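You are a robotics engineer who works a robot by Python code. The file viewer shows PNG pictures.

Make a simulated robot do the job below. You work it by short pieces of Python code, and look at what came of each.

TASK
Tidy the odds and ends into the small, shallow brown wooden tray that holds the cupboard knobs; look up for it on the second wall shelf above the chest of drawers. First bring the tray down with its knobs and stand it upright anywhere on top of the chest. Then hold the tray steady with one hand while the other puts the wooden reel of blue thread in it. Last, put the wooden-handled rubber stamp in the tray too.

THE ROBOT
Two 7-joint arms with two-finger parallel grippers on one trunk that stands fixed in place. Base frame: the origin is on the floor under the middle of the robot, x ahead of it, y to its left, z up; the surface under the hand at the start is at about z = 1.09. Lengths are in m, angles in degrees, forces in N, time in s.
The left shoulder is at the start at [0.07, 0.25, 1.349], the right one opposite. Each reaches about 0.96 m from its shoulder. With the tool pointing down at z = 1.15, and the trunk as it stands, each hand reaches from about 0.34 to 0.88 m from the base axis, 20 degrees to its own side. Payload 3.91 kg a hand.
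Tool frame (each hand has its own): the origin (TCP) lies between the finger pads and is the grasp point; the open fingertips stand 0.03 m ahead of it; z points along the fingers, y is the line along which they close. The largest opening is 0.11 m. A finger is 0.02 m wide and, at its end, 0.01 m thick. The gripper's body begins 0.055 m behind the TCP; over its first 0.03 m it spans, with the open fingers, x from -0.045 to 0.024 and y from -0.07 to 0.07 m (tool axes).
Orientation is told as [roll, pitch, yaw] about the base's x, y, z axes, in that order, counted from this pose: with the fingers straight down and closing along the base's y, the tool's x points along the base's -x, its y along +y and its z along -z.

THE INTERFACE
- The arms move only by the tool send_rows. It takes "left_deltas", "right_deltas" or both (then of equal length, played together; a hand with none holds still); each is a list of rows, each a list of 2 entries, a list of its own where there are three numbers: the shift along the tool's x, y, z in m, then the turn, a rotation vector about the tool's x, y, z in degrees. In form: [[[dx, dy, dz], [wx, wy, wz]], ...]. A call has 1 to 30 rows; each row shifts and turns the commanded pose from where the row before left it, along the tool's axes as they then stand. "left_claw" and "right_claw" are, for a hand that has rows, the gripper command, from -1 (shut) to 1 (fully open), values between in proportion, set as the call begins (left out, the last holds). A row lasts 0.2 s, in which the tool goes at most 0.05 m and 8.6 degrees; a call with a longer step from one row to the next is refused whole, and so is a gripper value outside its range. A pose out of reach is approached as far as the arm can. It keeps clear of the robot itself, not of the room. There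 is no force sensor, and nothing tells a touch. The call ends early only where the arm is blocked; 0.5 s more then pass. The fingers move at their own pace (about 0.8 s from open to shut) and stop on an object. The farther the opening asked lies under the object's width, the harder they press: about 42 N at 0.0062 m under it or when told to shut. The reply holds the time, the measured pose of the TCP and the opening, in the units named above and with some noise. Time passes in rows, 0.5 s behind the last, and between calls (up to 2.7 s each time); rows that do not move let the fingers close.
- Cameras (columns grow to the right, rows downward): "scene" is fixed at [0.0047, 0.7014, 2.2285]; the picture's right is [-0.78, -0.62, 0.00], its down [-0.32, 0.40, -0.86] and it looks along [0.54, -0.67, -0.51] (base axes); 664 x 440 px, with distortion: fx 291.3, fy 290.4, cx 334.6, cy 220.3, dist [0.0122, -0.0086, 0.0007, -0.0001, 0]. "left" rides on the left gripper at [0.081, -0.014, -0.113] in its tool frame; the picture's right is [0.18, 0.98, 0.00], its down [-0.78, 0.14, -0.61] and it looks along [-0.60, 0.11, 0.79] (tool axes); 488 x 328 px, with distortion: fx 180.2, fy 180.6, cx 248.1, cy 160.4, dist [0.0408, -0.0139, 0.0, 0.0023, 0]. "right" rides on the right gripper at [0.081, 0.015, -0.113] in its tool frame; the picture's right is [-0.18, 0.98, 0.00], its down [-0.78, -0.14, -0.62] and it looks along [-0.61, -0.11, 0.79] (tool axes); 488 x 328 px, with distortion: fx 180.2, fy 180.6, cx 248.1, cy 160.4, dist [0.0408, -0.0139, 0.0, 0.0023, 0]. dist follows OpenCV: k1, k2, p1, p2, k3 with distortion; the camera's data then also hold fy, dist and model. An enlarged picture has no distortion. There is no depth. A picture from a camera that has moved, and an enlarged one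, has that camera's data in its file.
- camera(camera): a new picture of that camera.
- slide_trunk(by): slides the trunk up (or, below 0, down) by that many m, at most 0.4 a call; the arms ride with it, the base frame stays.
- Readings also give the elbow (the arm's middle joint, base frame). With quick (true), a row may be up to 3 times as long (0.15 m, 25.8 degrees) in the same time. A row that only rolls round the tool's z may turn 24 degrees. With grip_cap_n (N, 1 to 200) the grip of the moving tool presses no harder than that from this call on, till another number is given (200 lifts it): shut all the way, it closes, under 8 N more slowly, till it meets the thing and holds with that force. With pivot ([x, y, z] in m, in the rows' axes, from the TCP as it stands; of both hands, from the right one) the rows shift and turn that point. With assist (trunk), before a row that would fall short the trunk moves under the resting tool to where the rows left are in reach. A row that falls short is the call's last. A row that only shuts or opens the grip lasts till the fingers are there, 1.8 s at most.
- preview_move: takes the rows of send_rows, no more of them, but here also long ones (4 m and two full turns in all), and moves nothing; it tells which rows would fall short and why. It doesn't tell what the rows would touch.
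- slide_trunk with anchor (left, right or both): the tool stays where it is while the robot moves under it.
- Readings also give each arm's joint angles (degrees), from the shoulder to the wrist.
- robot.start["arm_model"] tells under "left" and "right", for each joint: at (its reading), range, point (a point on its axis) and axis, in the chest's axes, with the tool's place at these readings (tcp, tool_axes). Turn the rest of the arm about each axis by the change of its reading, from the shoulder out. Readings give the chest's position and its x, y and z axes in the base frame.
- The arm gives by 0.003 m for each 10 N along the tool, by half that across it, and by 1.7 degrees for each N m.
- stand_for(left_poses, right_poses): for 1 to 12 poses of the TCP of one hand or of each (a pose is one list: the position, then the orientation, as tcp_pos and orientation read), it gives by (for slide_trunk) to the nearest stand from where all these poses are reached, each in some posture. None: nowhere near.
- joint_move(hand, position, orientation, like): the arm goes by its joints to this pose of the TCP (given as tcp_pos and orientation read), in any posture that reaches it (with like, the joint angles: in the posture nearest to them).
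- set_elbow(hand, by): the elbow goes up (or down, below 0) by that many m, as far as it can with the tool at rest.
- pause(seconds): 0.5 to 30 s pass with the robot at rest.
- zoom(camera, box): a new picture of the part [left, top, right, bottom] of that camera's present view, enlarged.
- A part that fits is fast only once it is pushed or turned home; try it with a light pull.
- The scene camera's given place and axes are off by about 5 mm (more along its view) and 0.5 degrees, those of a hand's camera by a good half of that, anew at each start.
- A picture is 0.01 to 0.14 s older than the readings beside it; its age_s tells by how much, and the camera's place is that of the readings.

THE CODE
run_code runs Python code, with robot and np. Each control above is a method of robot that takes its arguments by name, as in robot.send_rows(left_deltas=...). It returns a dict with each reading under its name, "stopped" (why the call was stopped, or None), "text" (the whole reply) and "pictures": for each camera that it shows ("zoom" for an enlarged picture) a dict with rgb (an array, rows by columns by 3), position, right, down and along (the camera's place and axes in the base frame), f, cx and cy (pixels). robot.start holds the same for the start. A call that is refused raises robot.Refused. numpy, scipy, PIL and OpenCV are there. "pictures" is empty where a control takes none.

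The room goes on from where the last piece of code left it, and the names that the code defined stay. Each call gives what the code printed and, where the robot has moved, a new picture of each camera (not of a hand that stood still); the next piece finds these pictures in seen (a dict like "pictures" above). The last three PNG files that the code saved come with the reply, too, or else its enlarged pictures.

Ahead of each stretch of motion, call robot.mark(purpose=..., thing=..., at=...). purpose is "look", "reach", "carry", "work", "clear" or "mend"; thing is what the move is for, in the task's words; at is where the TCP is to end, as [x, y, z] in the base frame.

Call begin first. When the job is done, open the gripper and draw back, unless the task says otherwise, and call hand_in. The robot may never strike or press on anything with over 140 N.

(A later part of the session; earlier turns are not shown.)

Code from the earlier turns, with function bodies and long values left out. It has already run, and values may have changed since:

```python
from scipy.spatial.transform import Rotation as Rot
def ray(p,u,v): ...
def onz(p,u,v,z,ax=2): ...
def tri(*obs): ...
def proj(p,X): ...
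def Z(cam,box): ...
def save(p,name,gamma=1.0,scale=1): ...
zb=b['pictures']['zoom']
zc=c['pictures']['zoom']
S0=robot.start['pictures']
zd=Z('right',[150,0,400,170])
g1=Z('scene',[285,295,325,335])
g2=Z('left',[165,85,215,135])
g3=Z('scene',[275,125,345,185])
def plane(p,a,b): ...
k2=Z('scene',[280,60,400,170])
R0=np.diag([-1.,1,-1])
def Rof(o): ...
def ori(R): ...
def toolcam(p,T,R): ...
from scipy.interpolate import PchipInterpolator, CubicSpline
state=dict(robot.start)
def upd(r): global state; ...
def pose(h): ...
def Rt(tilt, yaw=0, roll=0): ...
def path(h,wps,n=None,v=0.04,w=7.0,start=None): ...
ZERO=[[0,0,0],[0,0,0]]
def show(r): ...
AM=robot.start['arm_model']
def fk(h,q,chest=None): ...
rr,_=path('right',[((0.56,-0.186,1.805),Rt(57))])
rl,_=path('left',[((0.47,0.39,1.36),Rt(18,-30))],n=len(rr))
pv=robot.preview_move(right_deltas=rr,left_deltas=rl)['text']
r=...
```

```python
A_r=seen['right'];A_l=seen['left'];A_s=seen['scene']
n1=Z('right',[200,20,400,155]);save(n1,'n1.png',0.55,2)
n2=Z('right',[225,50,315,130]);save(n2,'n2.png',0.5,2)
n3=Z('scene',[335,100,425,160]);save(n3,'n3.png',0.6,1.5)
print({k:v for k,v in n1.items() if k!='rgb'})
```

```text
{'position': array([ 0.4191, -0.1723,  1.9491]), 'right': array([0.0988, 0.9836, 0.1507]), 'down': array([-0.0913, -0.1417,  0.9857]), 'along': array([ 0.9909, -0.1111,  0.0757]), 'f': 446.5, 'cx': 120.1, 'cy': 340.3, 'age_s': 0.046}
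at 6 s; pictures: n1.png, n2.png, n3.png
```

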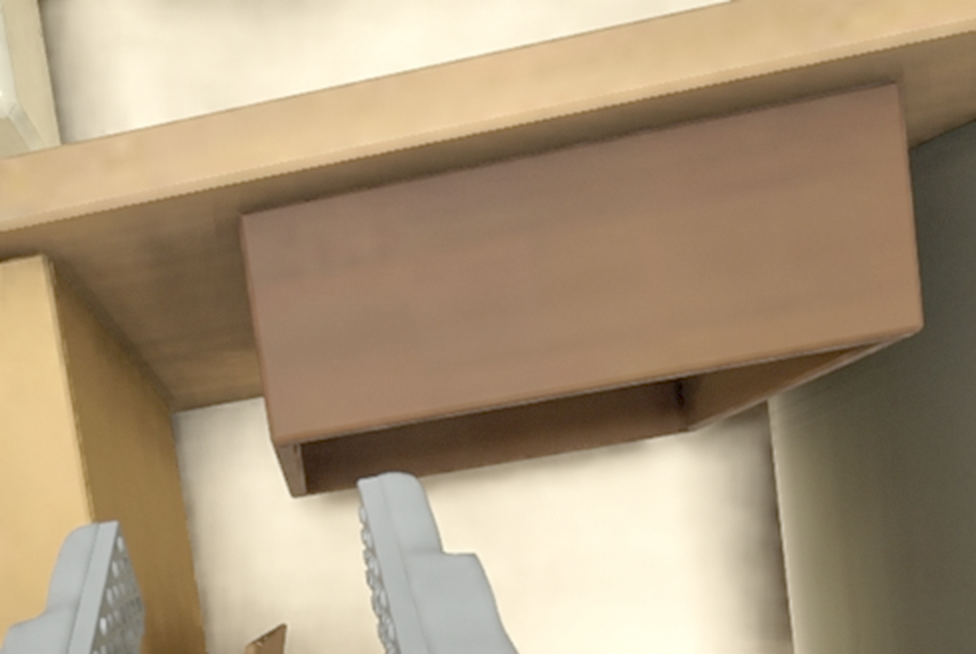

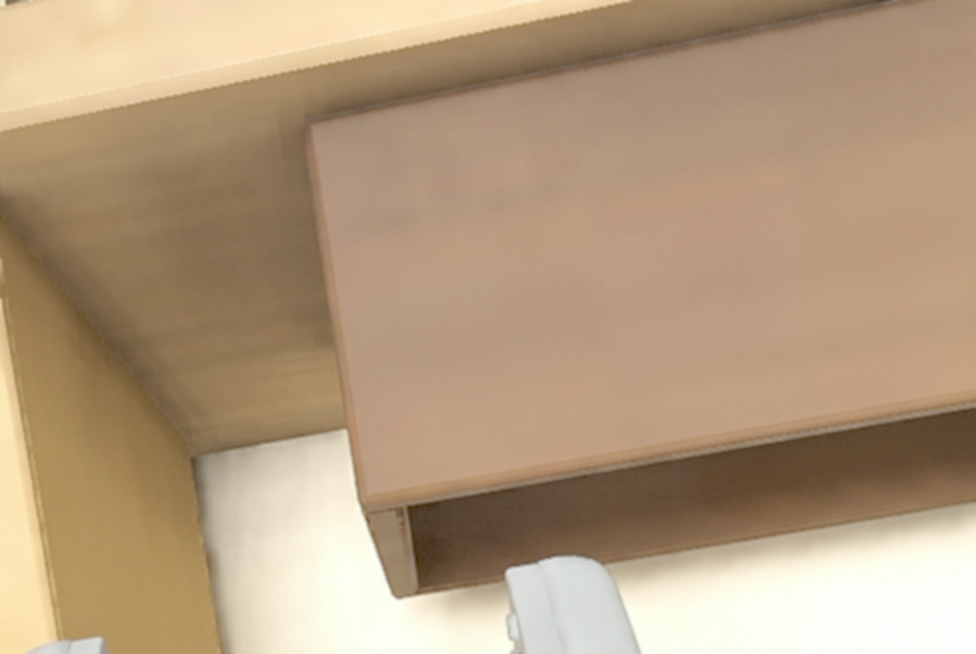

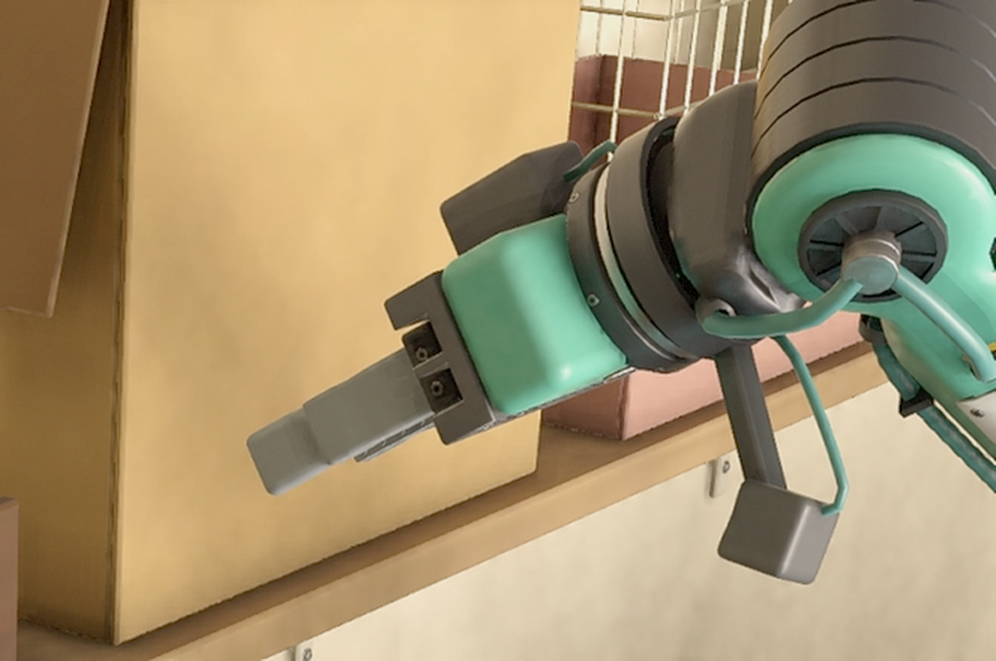

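```python
s=2
pts=dict(FLb=((g3,282,372),(n1,896/s,83/s)),FLt=((g3,277,237),(n1,923/s,327/s)),FRb=((g3,523,276),(n1,242/s,215/s)),FRt=((g3,524,151),(n1,274/s,444/s)),BRt=((g3,309,97),(n1,292/s,497/s)),carton=((g3,589,246),(n1,47/s,255/s)),flap=((k2,493/1.5,412/1.5),(n1,286/s,624/s)))
T={}
for k,v in pts.items():
    T[k],e=tri(*v);print(k,T[k],e)
TR,RR=pose('right')
print('finger/rail in scene zoom (x1.5)')
for n,p in dict(tipU=(-0.01,0.0305,0.03),tipL=(0.01,0.0305,0.03),railU=(-0.024,0.055,-0.055),railL=(0.024,0.055,-0.055)).items():
    print(n,proj(n3,TR+RR@np.array(p))*1.5)
for n,p in dict(tipLin=(0.01,0.0205,0.03),tipRin=(0.01,-0.0205,0.03)).items():
    print(n,proj(n1,TR+RR@np.array(p))*2)
for n,p in dict(railLf=(0.024,0.055,-0.055),railRf=(0.024,-0.055,-0.055)).items():
    print(n,proj(A_r,TR+RR@np.array(p)))
print('BL',onz(n1,692/2,430/2,T['FRt'][2]),'BR',onz(n1,292/2,497/2,T['FRt'][2]))
print('wall', onz(n2,364/2,509/2,T['FRt'][0],0),onz(n2,407/2,506/2,T['FRt'][0]+0.006,0))
print('shelf edge',onz(n1,0,232/2,T['FRb'][2]),onz(n1,975/2,30/2,T['FRb'][2]))
```

```text
FLb [0.7044 0.0061 1.8312] [0.002, 0.002]
FLt [0.7027 0.0063 1.8997] [0.0019, 0.0019]
FRb [ 0.7033 -0.182   1.8299] [0.0006, 0.0006]
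FRt [ 0.7034 -0.1825  1.8993] [0.0003, 0.0003]
BRt [ 0.8617 -0.1837  1.8996] [0.0021, 0.0021]
carton [ 0.7049 -0.2446  1.8297] [0.0009, 0.0009]
flap [ 0.6956 -0.1881  1.9596] [0.0049, 0.0049]
finger/rail in scene zoom (x1.5)
tipU [250.2592 440.1594]
tipL [275.9932 497.6714]
railU [386.3878 298.154 ]
railL [452.1711 448.1226]
tipLin [338.9158 481.6938]
tipRin [110.0561 519.7104]
railLf [365.9915 165.7211]
railRf [123.9562 197.2902]
BL [ 0.8454 -0.0019  1.8993] BR [ 0.8471 -0.1828  1.8993]
wall [ 0.7034 -0.1826  1.8992] [ 0.7094 -0.1747  1.899 ]
shelf edge [ 0.6809 -0.2512  1.8299] [0.6809 0.012  1.8299]
at 6 s; pictures: none, as the robot has not moved
```

```python
for x in (0.697,0.705): print('flap front',onz(k2,493/1.5,412/1.5,x,0),'top',onz(k2,545/1.5,131/1.5,x,0))
zf_=onz(k2,493/1.5,412/1.5,0.703,0)[2]
print('flap back',onz(k2,248/1.5,361/1.5,zf_), 'carton back', onz(k2,296/1.5,400/1.5,-0.245,1))
print('flap in right cam',[onz(n1,286/2,624/2,x,0) for x in(0.703,0.93)],[onz(n1,247/2,648/2,x,0) for x in(0.703,0.93)])
qn=toolcam(n3,TR,RR)
for uv in((441,205),(455,250),(575,141),(520,157)):
    print('motor',uv,[onz(qn,uv[0]/1.5,uv[1]/1.5,y,1) for y in(0.0,0.015,0.03)])
for uv in((304,407),(403,352),(330,462),(430,412),(247,438),(273,494)):
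    print('finger',uv,onz(qn,uv[0]/1.5,uv[1]/1.5,0.032,1))
for n,uv in dict(white=(255,196),gold=(321,174),k3=(390,194),k4=(322,218)).items():
    print(n,[onz(g3,*uv,z) for z in(1.862,1.868,1.875)])
print('knob dia',62/g3['f']*1.17)
o1=Z('right',[225,120,285,200]);save(o1,'o1.png',0.6,1.5)
o2=Z('scene',[285,135,337,172]);save(o2,'o2.png',0.5,1.5)
```

```text
flap front [ 0.697  -0.1916  1.9637] top [ 0.697  -0.2408  2.1213]
flap front [ 0.705  -0.2019  1.9606] top [ 0.705  -0.2517  2.12  ]
flap back [ 0.9326 -0.2101  1.9614] carton back [ 0.9208 -0.245   1.9297]
flap in right cam [array([ 0.703 , -0.1869,  1.955 ]), array([ 0.93  , -0.1987,  1.9598])] [array([ 0.703 , -0.2004,  1.9608]), array([ 0.93  , -0.2228,  1.9701])]
motor (441, 205) [array([-0.0465, -0.    , -0.0498]), array([-0.0444,  0.015 , -0.0593]), array([-0.0424,  0.03  , -0.0688])]
motor (455, 250) [array([-0.0325,  0.    , -0.048 ]), array([-0.0307,  0.015 , -0.0575]), array([-0.0289,  0.03  , -0.0671])]
motor (575, 141) [array([-0.0421,  0.    , -0.1005]), array([-0.0401,  0.015 , -0.1091]), array([-0.0381,  0.03  , -0.1177])]
motor (520, 157) [array([-0.0464,  0.    , -0.0815]), array([-0.0444,  0.015 , -0.0905]), array([-0.0424,  0.03  , -0.0994])]
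finger (304, 407) [-0.0105  0.032   0.0046]
finger (403, 352) [-0.0101  0.032  -0.0372]
finger (330, 462) [0.0084 0.032  0.0041]
finger (430, 412) [ 0.0098  0.032  -0.0375]
finger (247, 438) [-0.011   0.032   0.0298]
finger (273, 494) [0.0086 0.032  0.0295]
white [array([ 0.8467, -0.1215,  1.862 ]), array([ 0.833, -0.108,  1.868]), array([ 0.8169, -0.0923,  1.875 ])]
gold [array([ 0.8461, -0.1747,  1.862 ]), array([ 0.8324, -0.1604,  1.868 ]), array([ 0.8163, -0.1437,  1.875 ])]
k3 [array([ 0.7902, -0.1714,  1.862 ]), array([ 0.7774, -0.1571,  1.868 ]), array([ 0.7624, -0.1404,  1.875 ])]
k4 [array([ 0.7909, -0.1164,  1.862 ]), array([ 0.778, -0.103,  1.868]), array([ 0.763 , -0.0874,  1.875 ])]
knob dia 0.034016412661195775
at 6 s; pictures: o1.png, o2.png
```

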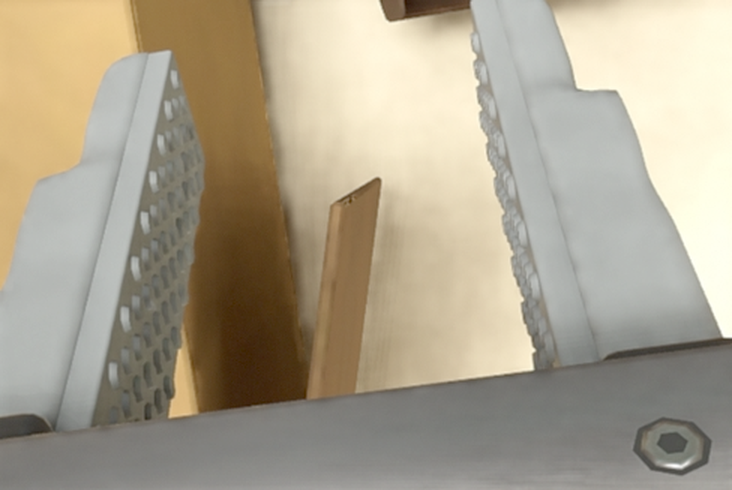

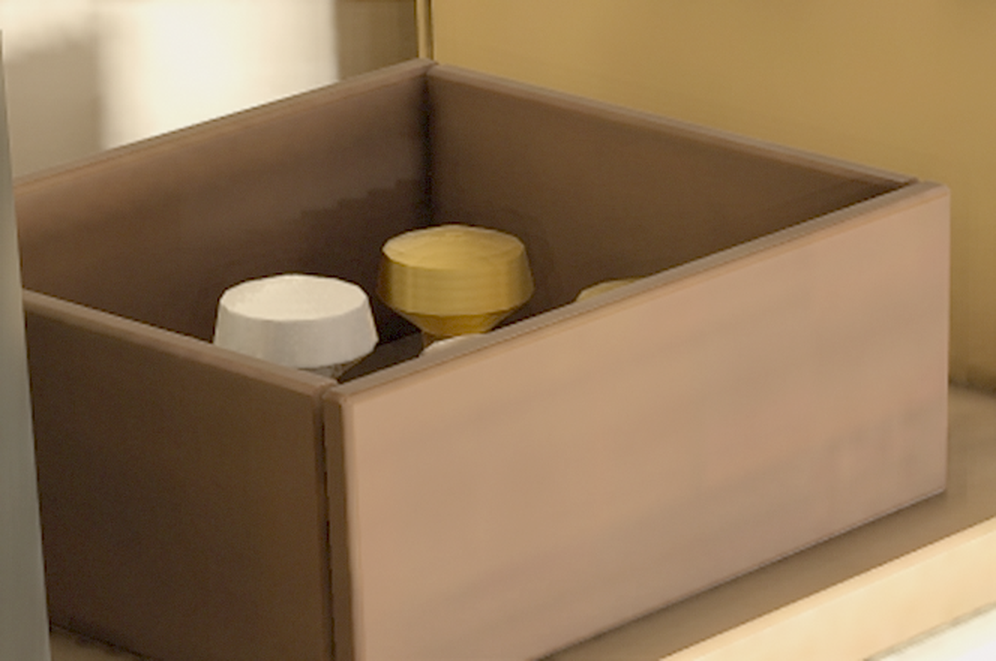

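```python
rr,ps=path('right',[((0.675,-0.180,1.940),Rt(60)),((0.741,-0.180,1.898),None)],v=0.028)
for p,_ in ps: print(p)
pv=robot.preview_move(right_deltas=rr)['text'];print(pv)
if pv.startswith('every row'):
    robot.mark(purpose='reach',thing='wooden tray with the cupboard knobs',at=[0.741,-0.180,1.898])
    r=upd(robot.send_rows(right_deltas=rr,right_claw=-0.45));show(r)
    p1=Z('scene',[285,115,385,180]);save(p1,'p1.png',0.55,1.5)
    p2=Z('right',[130,60,370,220]);save(p2,'p2.png',0.55,2)
```

```text
[ 0.5577 -0.1883  1.9542]
[ 0.5638 -0.1877  1.9542]
[ 0.5823 -0.1858  1.9535]
[ 0.6068 -0.1835  1.9516]
[ 0.6313 -0.1816  1.9484]
[ 0.6556 -0.1803  1.9441]
[ 0.6797 -0.18    1.9388]
[ 0.7021 -0.18    1.9284]
[ 0.7222 -0.18    1.9141]
[ 0.7364 -0.18    1.9021]
[ 0.741 -0.18   1.898]
every row is in reach
time: 8.3
left_tcp_pos: [0.4672, 0.3911, 1.5116]
left_orientation: [-0.2, -18.0, -29.8]
left_width: 0.11
left_joint angles: [143.7, 78.1, -116.7, 118.9, -71.6, 89.9, -168.7]
left_elbow: [0.1373, 0.6366, 1.5749]
right_tcp_pos: [0.7393, -0.1788, 1.8995]
right_orientation: [0.1, -59.9, -0.2]
right_width: 0.0302
right_joint angles: [137.0, 19.5, -95.1, 52.6, -94.2, 75.1, -145.7]
right_elbow: [0.3336, -0.3648, 1.7806]
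right joints allow a turn about the tool's z of: [320.0, -20.0]
trunk travel left (down, up): [-0.934, 0.006]
chest position: [0.0036, 0.0021, 1.4997]
chest axes: [[1.0, 0.0, -0.0032], [0.0, 1.0, -0.0013], [0.0032, 0.0013, 1.0]]
at 8 s; pictures: scene, right, p1.png, p2.png
```

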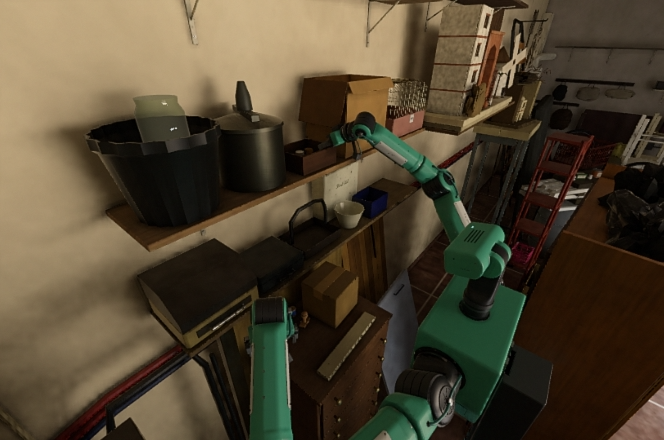

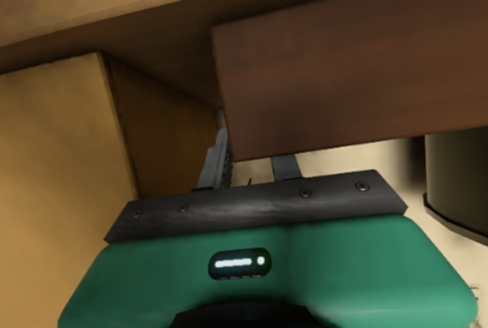

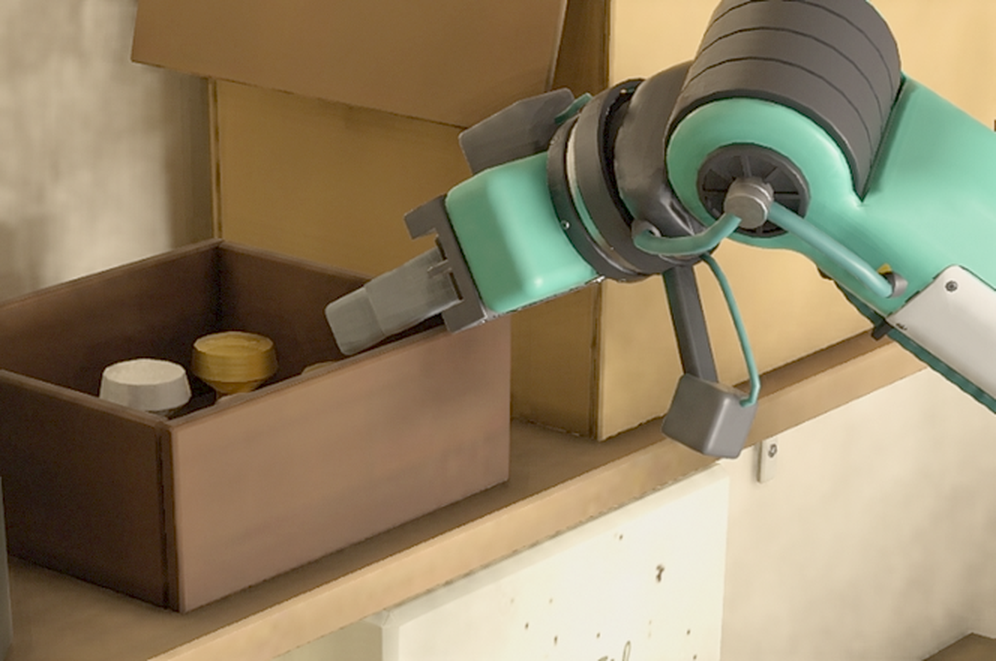

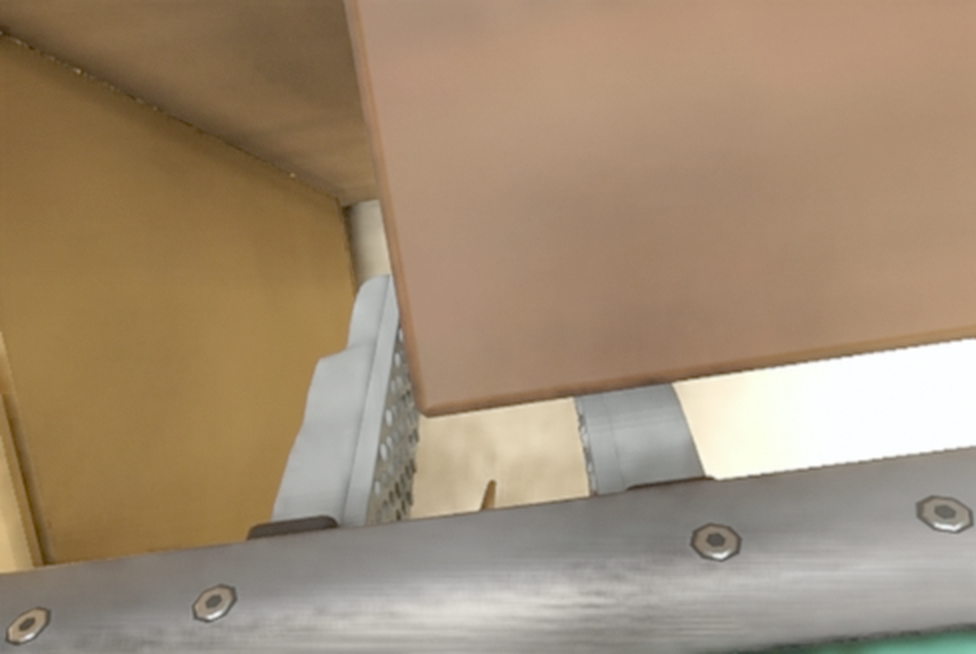

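```python
print(tri((p2,425/2,413/2),(n1,274/2,444/2),(g3,524,151)), onz(p2,425/2,413/2,0.703,0))
p,R=pose('right')
d=R.T@np.array([0.002,-0.0025,-0.0015])
robot.mark(purpose='reach',thing='wooden tray with the cupboard knobs',at=list(p+R@d))
r=upd(robot.send_rows(right_deltas=[[list(d),[0,0,0]],ZERO,ZERO],right_claw=-1));show(r)
p1=Z('scene',[280,115,380,180]);save(p1,'p1.png',0.55,1.5)
```

```text
(array([ 0.7034, -0.1827,  1.8993]), [0.0002, 0.0004, 0.0003]) [ 0.703  -0.1828  1.8994]
time: 9.0
left_tcp_pos: [0.4668, 0.3911, 1.5117]
left_orientation: [-0.2, -18.1, -29.8]
left_width: 0.11
left_joint angles: [143.6, 78.0, -116.7, 118.8, -71.6, 89.8, -168.7]
left_elbow: [0.1338, 0.6364, 1.5765]
right_tcp_pos: [0.7409, -0.181, 1.9002]
right_orientation: [0.0, -59.9, -0.1]
right_width: 0.0079
right_joint angles: [136.8, 19.6, -95.0, 52.3, -94.2, 74.9, -146.2]
right_elbow: [0.3318, -0.366, 1.7778]
right joints allow a turn about the tool's z of: [320.0, -20.0]
trunk travel left (down, up): [-0.934, 0.006]
chest position: [0.0046, 0.0023, 1.4988]
chest axes: [[1.0, 0.0001, -0.0026], [-0.0001, 1.0, -0.0015], [0.0026, 0.0015, 1.0]]
at 9 s; pictures: scene, right, p1.png
```

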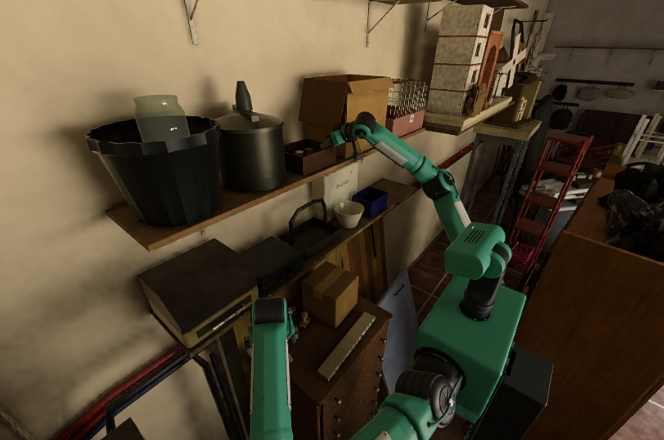

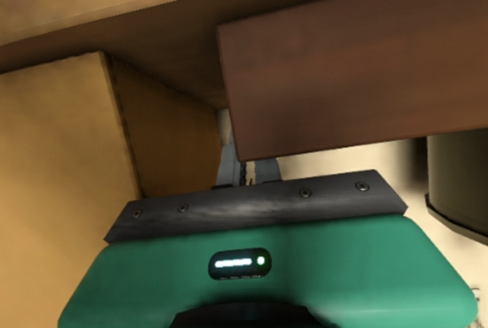

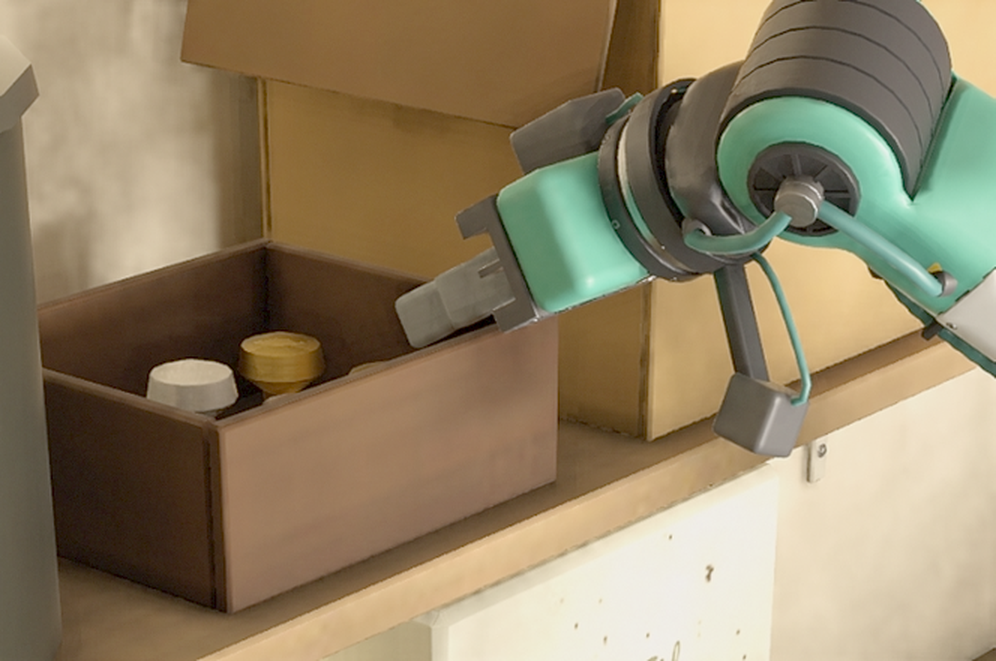

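```python
G_r=seen['right'];Gp,GR=pose('right')
rr,ps=path('right',[((0.731,-0.181,1.908),Rt(60)),((0.695,-0.179,1.922),None)],v=0.018)
robot.mark(purpose='carry',thing='wooden tray with the cupboard knobs',at=[0.695,-0.179,1.922])
r=upd(robot.send_rows(right_deltas=rr));show(r)
p3=Z('scene',[280,115,380,180]);save(p3,'p3.png',0.55,1.5)
im=np.concatenate([G_r['rgb'],r['pictures']['right']['rgb']],0)
save(dict(rgb=im),'cmp.png',0.55,1.6)
```

```text
time: 10.5
left_tcp_pos: [0.4681, 0.3906, 1.5114]
left_orientation: [-0.2, -18.0, -29.9]
left_width: 0.11
left_joint angles: [143.6, 78.2, -116.8, 119.0, -71.8, 89.8, -168.8]
left_elbow: [0.1353, 0.6401, 1.5772]
right_tcp_pos: [0.6988, -0.1785, 1.92]
right_orientation: [-0.8, -60.2, 0.7]
right_width: 0.0079
right_joint angles: [141.1, 22.2, -95.4, 58.6, -93.1, 78.1, -143.0]
right_elbow: [0.3075, -0.3831, 1.7926]
right joints allow a turn about the tool's z of: [310.0, -20.0]
trunk travel left (down, up): [-0.934, 0.006]
chest position: [0.0064, 0.002, 1.5005]
chest axes: [[1.0, 0.0, -0.004], [0.0, 1.0, -0.0012], [0.004, 0.0012, 1.0]]
Traceback (most recent call last):
  File "code16", line 7, in <module>
    im=np.concatenate([G_r['rgb'],r['pictures']['right']['rgb']],0)
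                                  ~~~~~~~~~~~~~^^^^^^^^^
KeyError: 'right'
at 10 s; pictures: scene, right, p3.png
```

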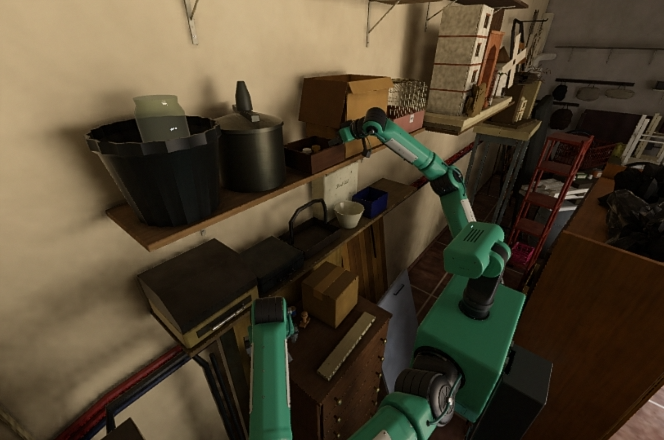

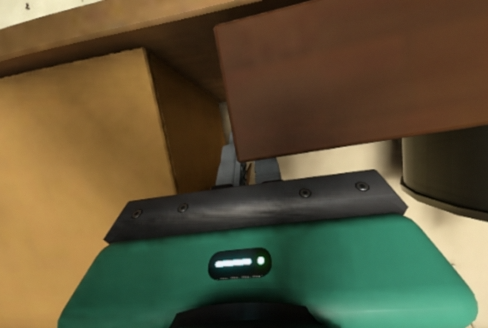

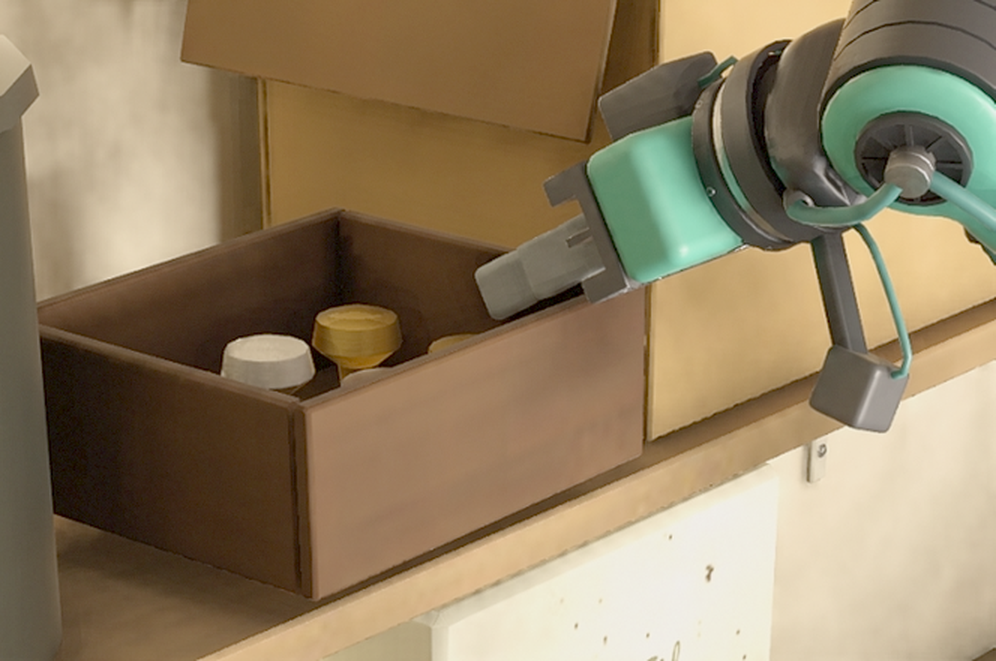

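```python
for n,uv in dict(FLb=(316,601),FLt=(308,407),FRb=(641,456)).items(): print(n,onz(p3,uv[0]/1.5,uv[1]/1.5,0.661,0))
print('BRt',onz(p3,341/1.5,208/1.5,0.661+0.152,0))
q1=Z('left',[55,0,275,150]);save(q1,'q1.png',0.55,2)
q2=Z('scene',[280,250,400,390]);save(q2,'q2.png',0.55,2)
q3=Z('left',[165,95,225,145]);save(q3,'q3.png',0.55,2)
```

```text
FLb [0.661  0.008  1.8487]
FLt [0.661  0.0079 1.9181]
FRb [ 0.661  -0.1802  1.8505]
BRt [ 0.813  -0.1772  1.923 ]
at 10 s; pictures: q1.png, q2.png, q3.png
```

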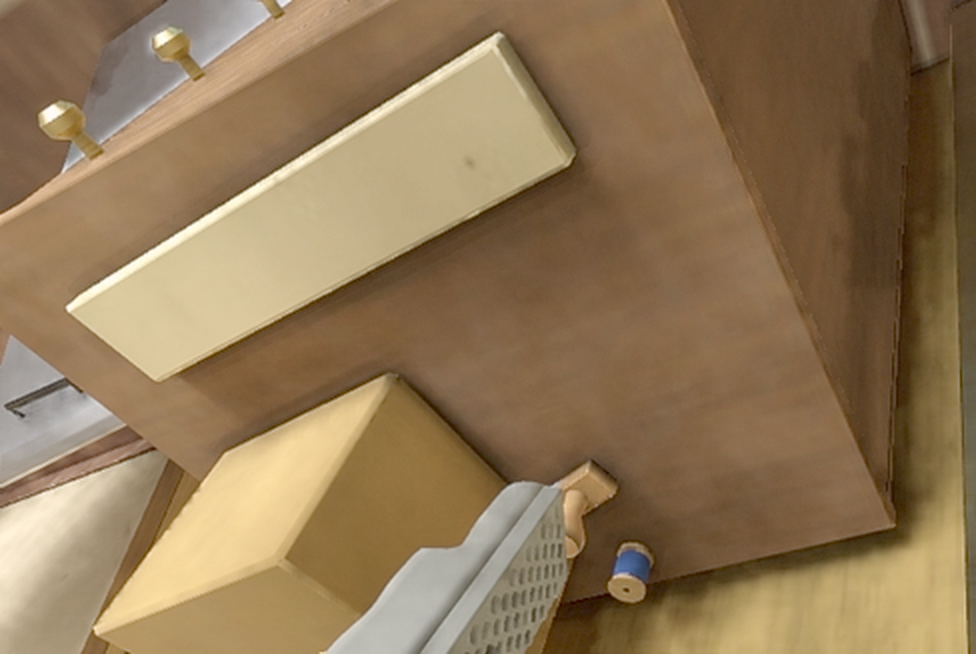

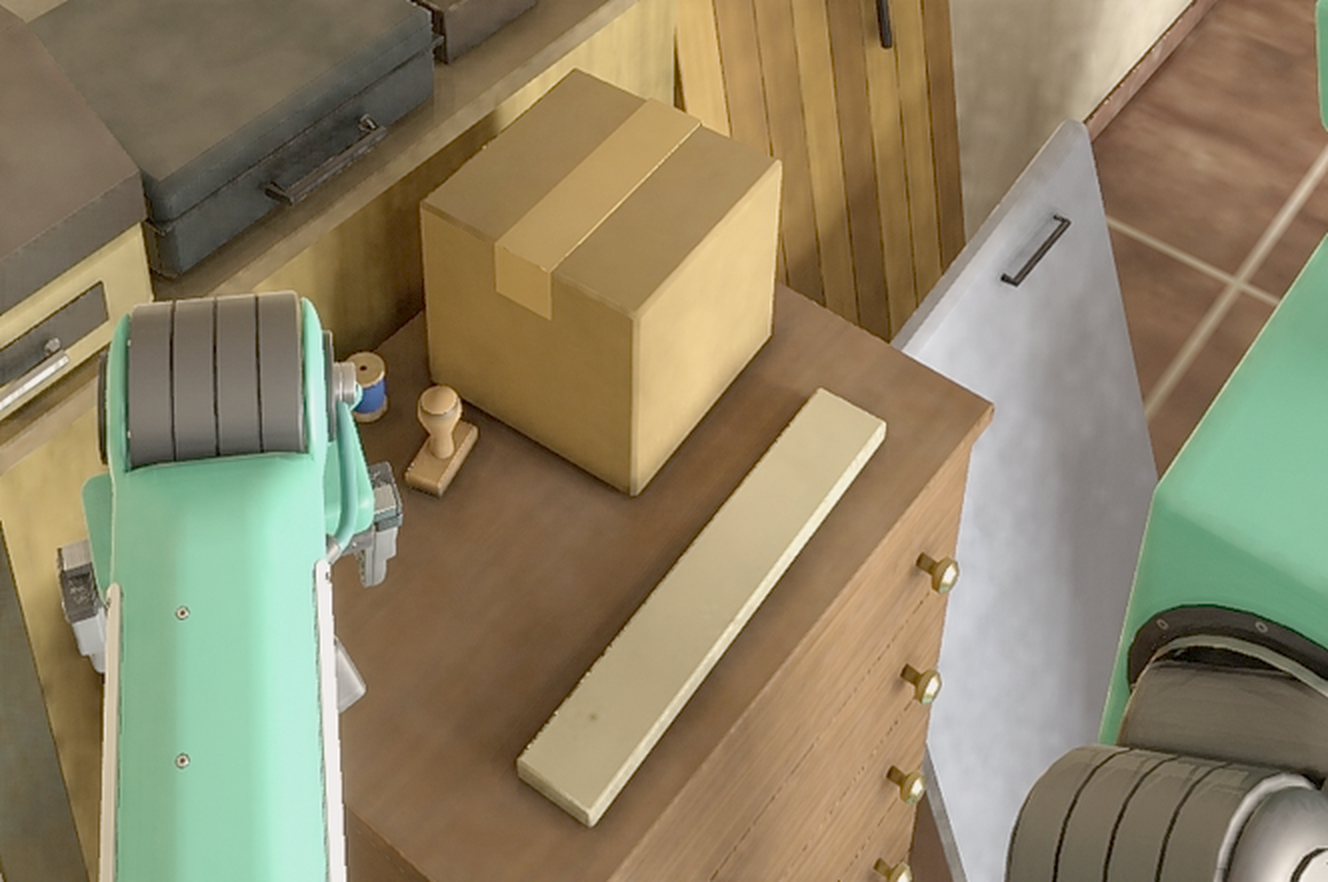

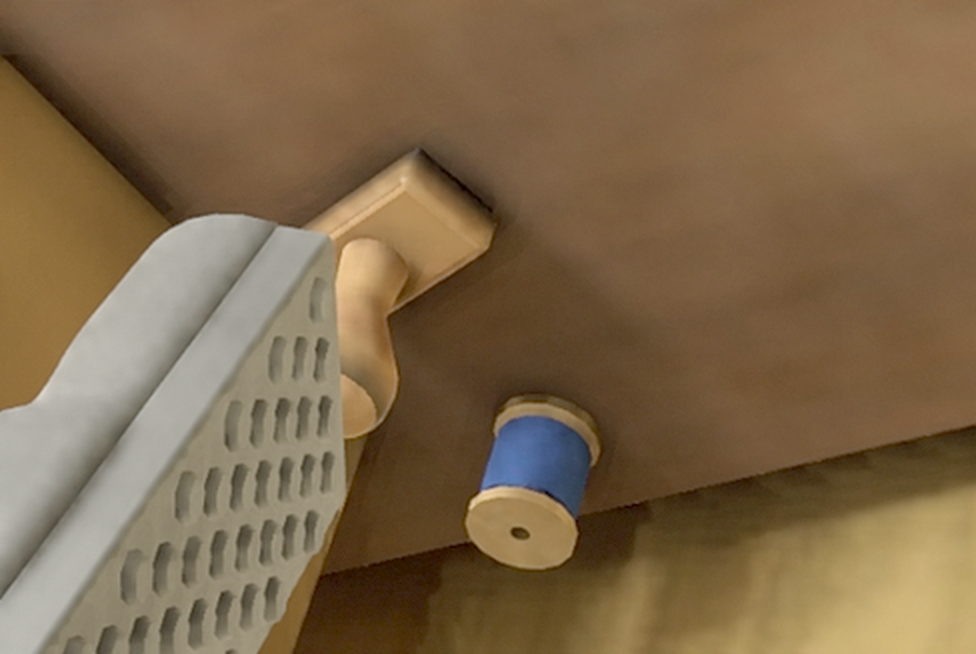

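```python
def t2(*o): return tri(*[(p,u/2,v/2) for p,u,v in o])
print('board BL top',t2((q1,574,156),(q2,518,762)))
print('board FL top',t2((q1,499,33),(q2,591,810)))
print('board BR top',t2((q1,158,381),(q2,820,389)))
print('carton bottom',t2((q1,395,374),(q2,635,495)))
print('carton top FL',t2((q1,283,562),(q2,637,316)))
print('carton top FR',t2((q1,95,630),(q2,780,160)))
print('carton top BL',onz(q2,421/2,204/2,1.262),'bottom',onz(q2,431/2,376/2,1.09))
print('reel hole',tri((q3,520/2,533/2),(g1,191,146)),tri((q3,520/2,533/2),(g2,218,256)),tri((q3,520/2,533/2),(g2,218,256),(g1,191,146)))
print('stamp corner FL',tri((q3,420/2,150/2),(g1,326,372)),tri((q3,405/2,178/2),(g2,276,82),(g1,326,350)))
print('stamp top',tri((g2,205,147),(g1,324,201)))
print('chest BL',tri((q1,894/2,526/2),(zb,79,261)),onz(q1,894/2,526/2,1.09),onz(q1,666/2,0,1.09))
print('stamp base',[onz(g2,u,v,1.105) for u,v in((175,92),(275,82),(288,128))])
print('reel base',onz(q3,548/2,432/2,1.093))
q4=Z('scene',[230,170,420,310]);save(q4,'q4.png',0.55,2)
q5=Z('left',[0,130,488,328]);save(q5,'q5.png',0.55,2)
```

```text
board BL top (array([0.4707, 0.2269, 1.1687]), [0.0004, 0.0004])
board FL top (array([0.422 , 0.2174, 1.1559]), [0.0006, 0.0006])
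board BR top (array([ 0.5072, -0.1621,  1.1238]), [0.0016, 0.0016])
carton bottom (array([0.5569, 0.0034, 1.1222]), [0.0026, 0.0026])
carton top FL (array([ 0.5685, -0.0141,  1.2816]), [0.0025, 0.0025])
carton top FR (array([ 0.5826, -0.2093,  1.2791]), [0.0037, 0.0037])
carton top BL [ 0.7817 -0.0164  1.262 ] bottom [ 0.7747 -0.0064  1.09  ]
reel hole (array([0.7986, 0.0348, 1.1172]), [0.0059, 0.0059]) (array([0.7796, 0.0455, 1.1325]), [0.0005, 0.0005]) (array([0.7836, 0.0463, 1.1333]), [0.0045, 0.0035, 0.008])
stamp corner FL (array([0.6633, 0.0915, 1.1219]), [0.0052, 0.0052]) (array([0.6708, 0.08  , 1.1184]), [0.0043, 0.0035, 0.0075])
stamp top (array([0.6968, 0.0528, 1.169 ]), [0.005, 0.005])
chest BL (array([0.8914, 0.2485, 1.0016]), [0.0002, 0.0002]) [0.8124 0.2764 1.09  ] [0.4474 0.2741 1.09  ]
stamp base [array([0.6898, 0.0157, 1.105 ]), array([0.6729, 0.0747, 1.105 ]), array([0.7001, 0.0826, 1.105 ])]
reel base [0.7776 0.0462 1.093 ]
at 10 s; pictures: q4.png, q5.png
```

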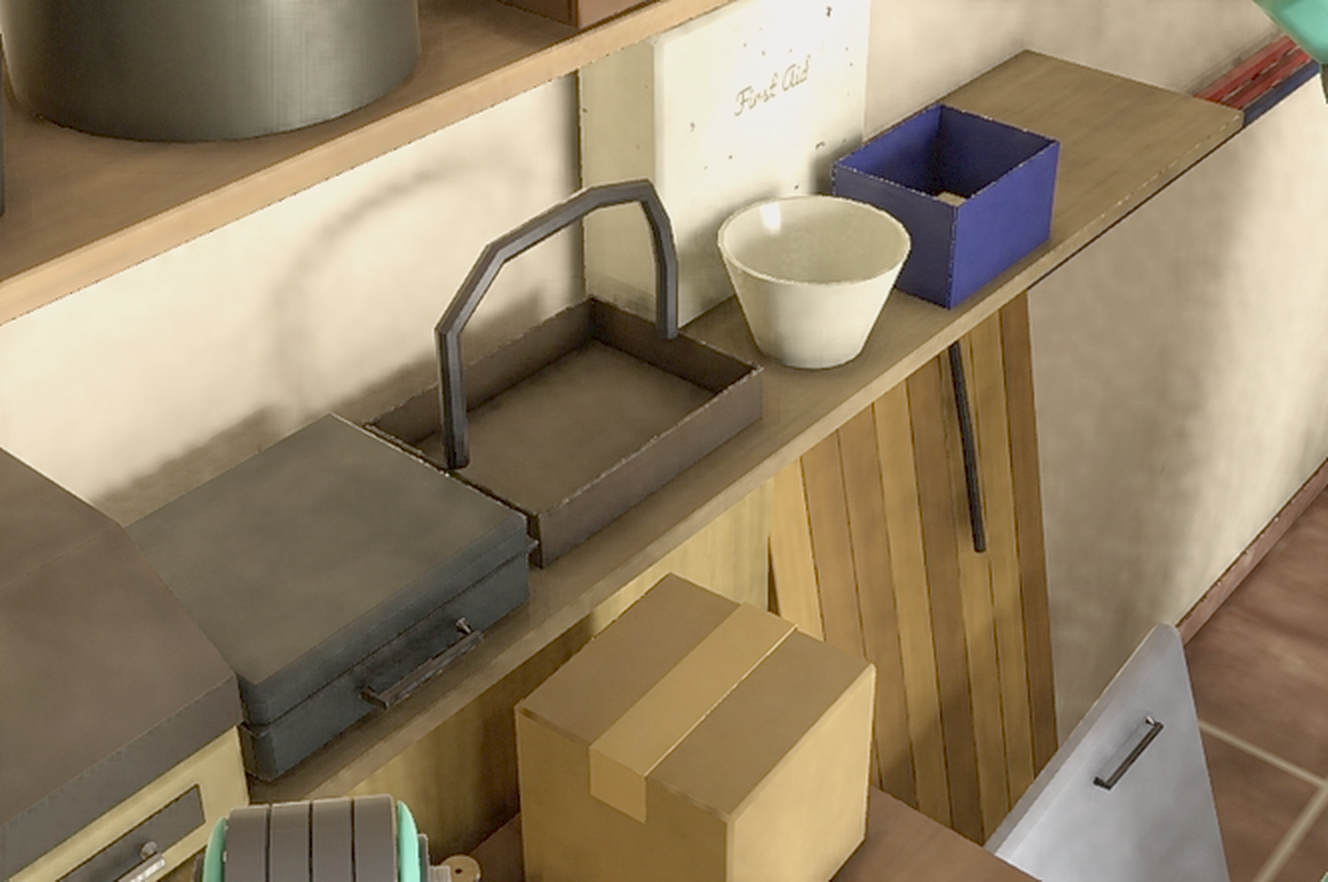

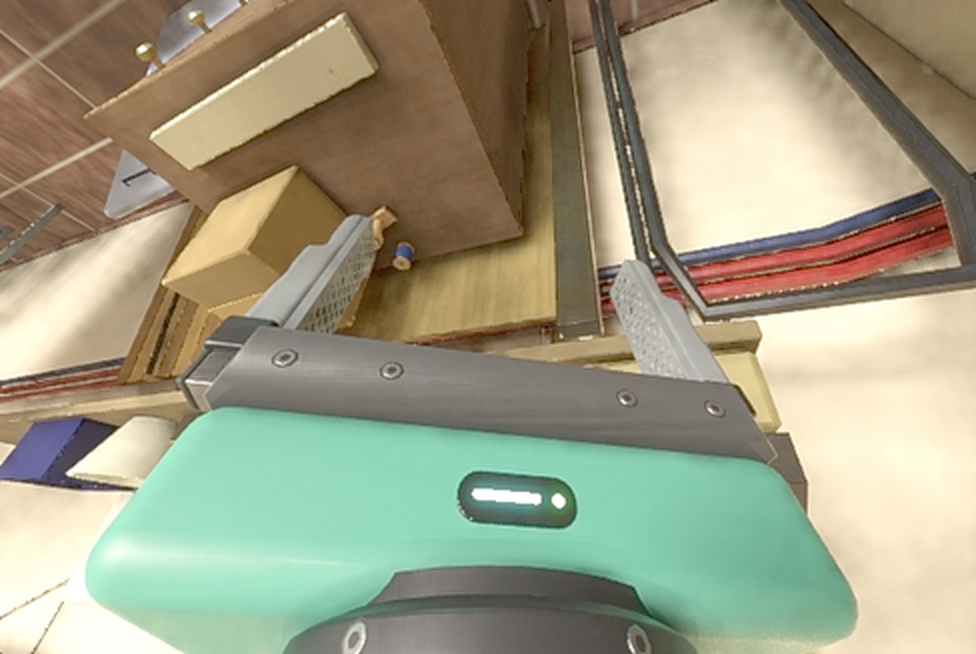

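```python
print('board BL top',tri((q1,287,78),(zc,376,104)),'BR',tri((q1,79,190.5),(zc,115,69)))
print('chest BL',tri((q1,447,263),(zc,398,292)))
print('carton bottom',tri((q1,197.5,187),(zc,238,130),(zd,263,74)),'top',tri((q1,141.5,281),(zc,189,161),(zd,301,100)))
print('stamp corner',tri((q3,405/2,178/2),(g2,276,82)),tri((q3,492/2,248/2),(g2,288,128)))
for x in (0.67,0.681): print('lower shelf top/bottom',onz(q4,600/2,562/2,x,0),onz(q4,604/2,588/2,x,0))
wp=[((0.585,-0.172,1.926),Rt(60)),((0.515,-0.13,1.875),None),((0.505,0.0,1.58),None),((0.52,0.075,1.34),None),((0.544,0.082,1.20),Rt(60,1.5))]
rr,ps=path('right',wp,v=0.04);print(len(rr))
for p,_ in ps: print(p)
print(robot.preview_move(right_deltas=rr)['text'])
rl,_=path('left',[((0.58,0.28,1.28),Rt(22,-30)),((0.72,0.10,1.19),None),((0.78,0.046,1.13),None)])
print(robot.preview_move(left_deltas=rl)['text'])
```

```text
board BL top (array([0.4874, 0.1939, 1.1023]), [0.0002, 0.0002]) BR (array([ 0.511 , -0.1829,  1.1061]), [0.0, 0.0])
chest BL (array([0.8088, 0.2776, 1.0939]), [0.0001, 0.0001])
carton bottom (array([ 0.564 , -0.0232,  1.0891]), [0.0034, 0.0025, 0.0041]) top (array([ 0.5674, -0.0196,  1.2753]), [0.0018, 0.0016, 0.0022])
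stamp corner (array([0.6696, 0.077 , 1.1129]), [0.0002, 0.0002]) (array([0.6979, 0.0838, 1.1105]), [0.0001, 0.0001])
lower shelf top/bottom [0.67   0.0017 1.4682] [ 0.67   -0.0011  1.4444]
lower shelf top/bottom [ 0.681  -0.0098  1.4556] [ 0.681  -0.0127  1.4314]
26
[ 0.6988 -0.1785  1.92  ]
[ 0.6891 -0.1785  1.9212]
[ 0.6601 -0.1778  1.924 ]
[ 0.6213 -0.1756  1.9257]
[ 0.5826 -0.1717  1.9259]
[ 0.5484 -0.1592  1.9134]
[ 0.5225 -0.1412  1.8908]
[ 0.5135 -0.1205  1.8599]
[ 0.5109 -0.1017  1.8259]
[ 0.509  -0.0846  1.791 ]
[ 0.5076 -0.0686  1.7555]
[ 0.5066 -0.0535  1.7197]
[ 0.5059 -0.039   1.6836]
[ 0.5054 -0.025   1.6473]
[ 0.5051 -0.0113  1.6108]
[0.505  0.0021 1.5743]
[0.5057 0.0161 1.538 ]
[0.5071 0.0304 1.5018]
[0.5093 0.0441 1.4655]
[0.512  0.0566 1.4287]
[0.5152 0.0668 1.3913]
[0.5188 0.0736 1.3532]
[0.5229 0.077  1.3147]
[0.5289 0.0796 1.2763]
[0.5361 0.0813 1.2381]
[0.542  0.082  1.2095]
[0.544 0.082 1.2  ]
every row is in reach
every row is in reach
at 10 s; pictures: scene
```

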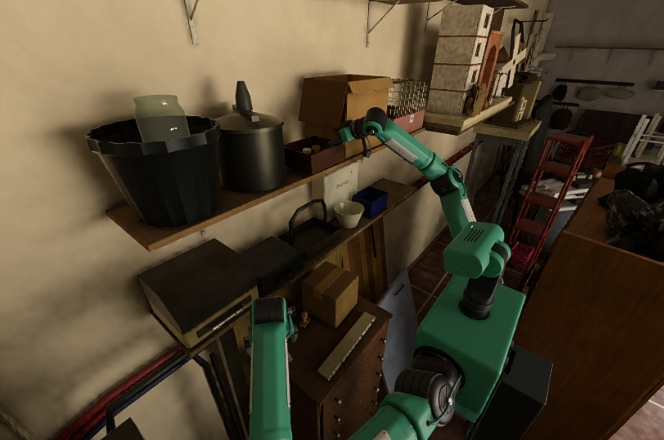

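```python
robot.mark(purpose='carry',thing='wooden tray with the cupboard knobs',at=[0.544,0.082,1.20])
r=upd(robot.send_rows(right_deltas=rr));show(r)
u1=Z('left',[60,0,260,150]);save(u1,'u1.png',0.55,2)
u2=Z('scene',[270,270,390,390]);save(u2,'u2.png',0.55,1.5)
```

```text
time: 16.9
left_tcp_pos: [0.4674, 0.3917, 1.512]
left_orientation: [-0.2, -18.0, -29.9]
left_width: 0.11
left_joint angles: [143.6, 78.0, -116.6, 119.0, -71.6, 89.8, -168.5]
left_elbow: [0.1374, 0.6369, 1.5749]
right_tcp_pos: [0.5433, 0.0863, 1.201]
right_orientation: [1.0, -60.1, 0.6]
right_width: 0.0079
right_joint angles: [101.6, -9.9, -132.9, 107.0, -146.0, 82.0, -40.2]
right_elbow: [0.4552, -0.1674, 1.5673]
right joints allow a turn about the tool's z of: [230.0, -50.0]
trunk travel left (down, up): [-0.934, 0.006]
chest position: [0.0062, 0.0036, 1.4987]
chest axes: [[1.0, 0.0, -0.0037], [0.0, 1.0, -0.0023], [0.0037, 0.0023, 1.0]]
at 17 s; pictures: scene, right, u1.png, u2.png
```

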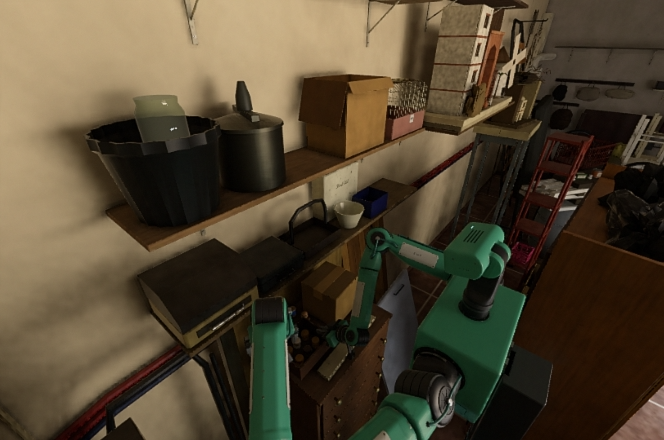

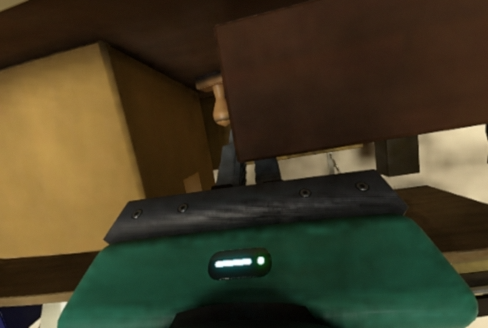

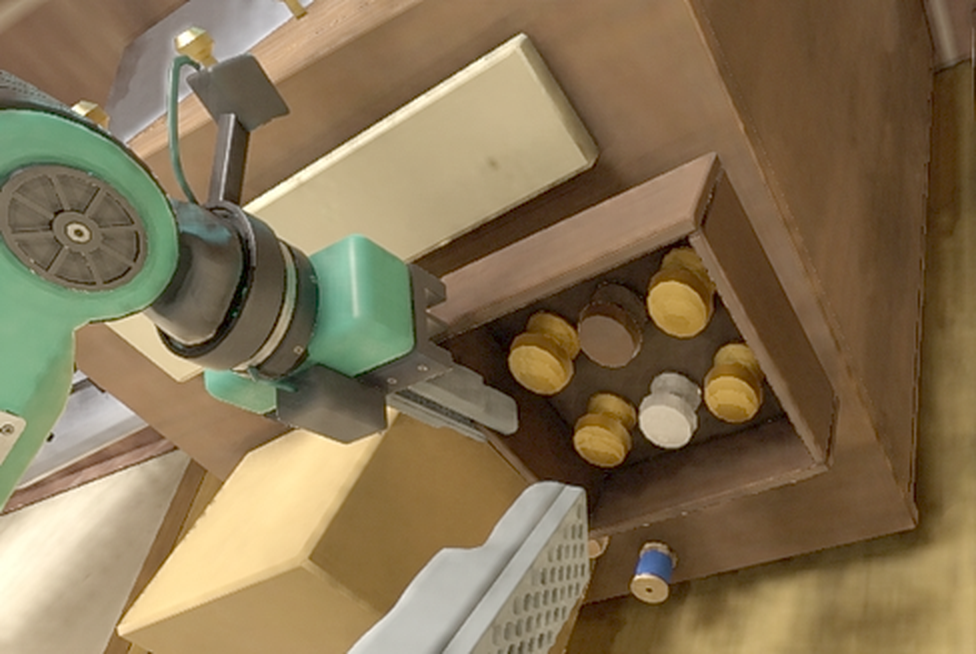

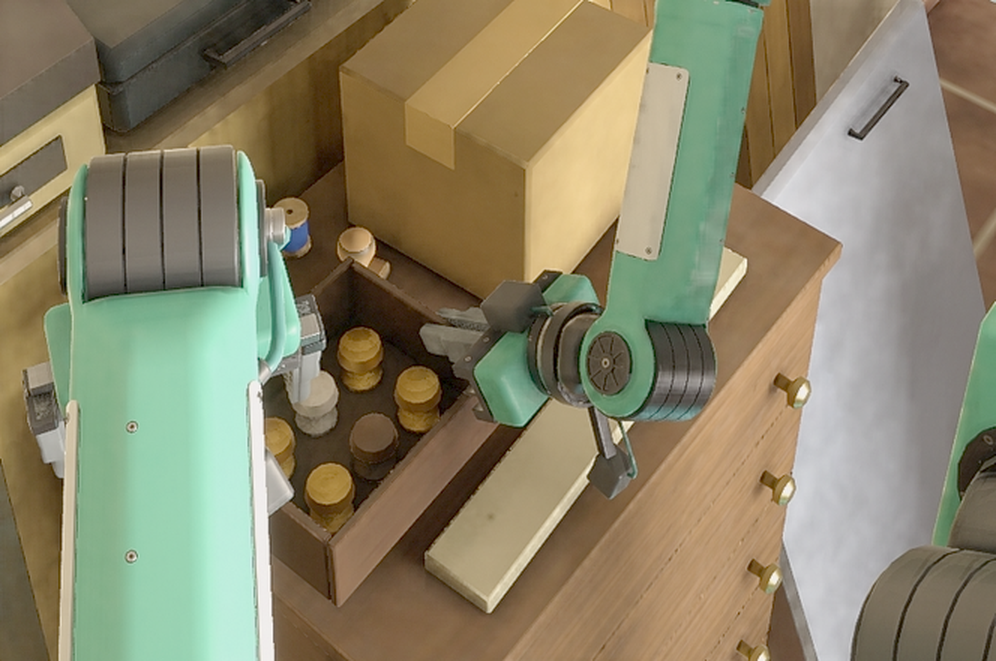

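```python
zr=1.200
for n,uv in dict(FLt=(700,232),BLt=(829,468),back=(600,535),front=(440,335)).items(): print(n,onz(u1,uv[0]/2,uv[1]/2,zr))
print('FLb',onz(u1,716/2,153/2,zr-0.069))
print('chest left edge',onz(u1,686/2,0,1.09),onz(u1,917/2,526/2,1.09))
print('board',onz(u1,597/2,157/2,1.104),onz(u1,410/2,262/2,1.104))
for uv in((680,308),(607,337),(539,365),(733,397),(667,425),(602,444)): print('knob',onz(u1,uv[0]/2,uv[1]/2,zr-0.027))
print('floor back edge',onz(u1,780/2,418/2,zr-0.061),onz(u1,600/2,480/2,zr-0.061))
print('scene', [onz(u2,u/1.5,v/1.5,zr) for u,v in((331,545),(350,256))], onz(u2,338/1.5,606/1.5,zr-0.069),'board',onz(u2,425/1.5,556/1.5,1.104))
u3=Z('left',[150,20,250,130]);save(u3,'u3.png',0.5,2)
u4=Z('right',[170,40,300,170]);save(u4,'u4.png',0.5,2)
```

```text
FLt [0.5066 0.2701 1.2   ]
BLt [0.6538 0.2748 1.2   ]
back [0.6598 0.1022 1.2   ]
front [0.5085 0.1081 1.2   ]
FLb [0.4998 0.2692 1.131 ]
chest left edge [0.4476 0.2737 1.09  ] [0.8129 0.2775 1.09  ]
board [0.4881 0.1956 1.104 ] [0.4994 0.0477 1.104 ]
knob [0.5481 0.2277 1.173 ]
knob [0.5499 0.1784 1.173 ]
knob [0.5523 0.1286 1.173 ]
knob [0.6069 0.2289 1.173 ]
knob [0.6121 0.1792 1.173 ]
knob [0.6119 0.1303 1.173 ]
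floor back edge [0.6505 0.2348 1.139 ] [0.6587 0.0846 1.139 ]
scene [array([0.5119, 0.2748, 1.2   ]), array([0.6728, 0.0895, 1.2   ])] [0.5106 0.2751 1.131 ] board [0.4995 0.198  1.104 ]
at 17 s; pictures: u3.png, u4.png
```

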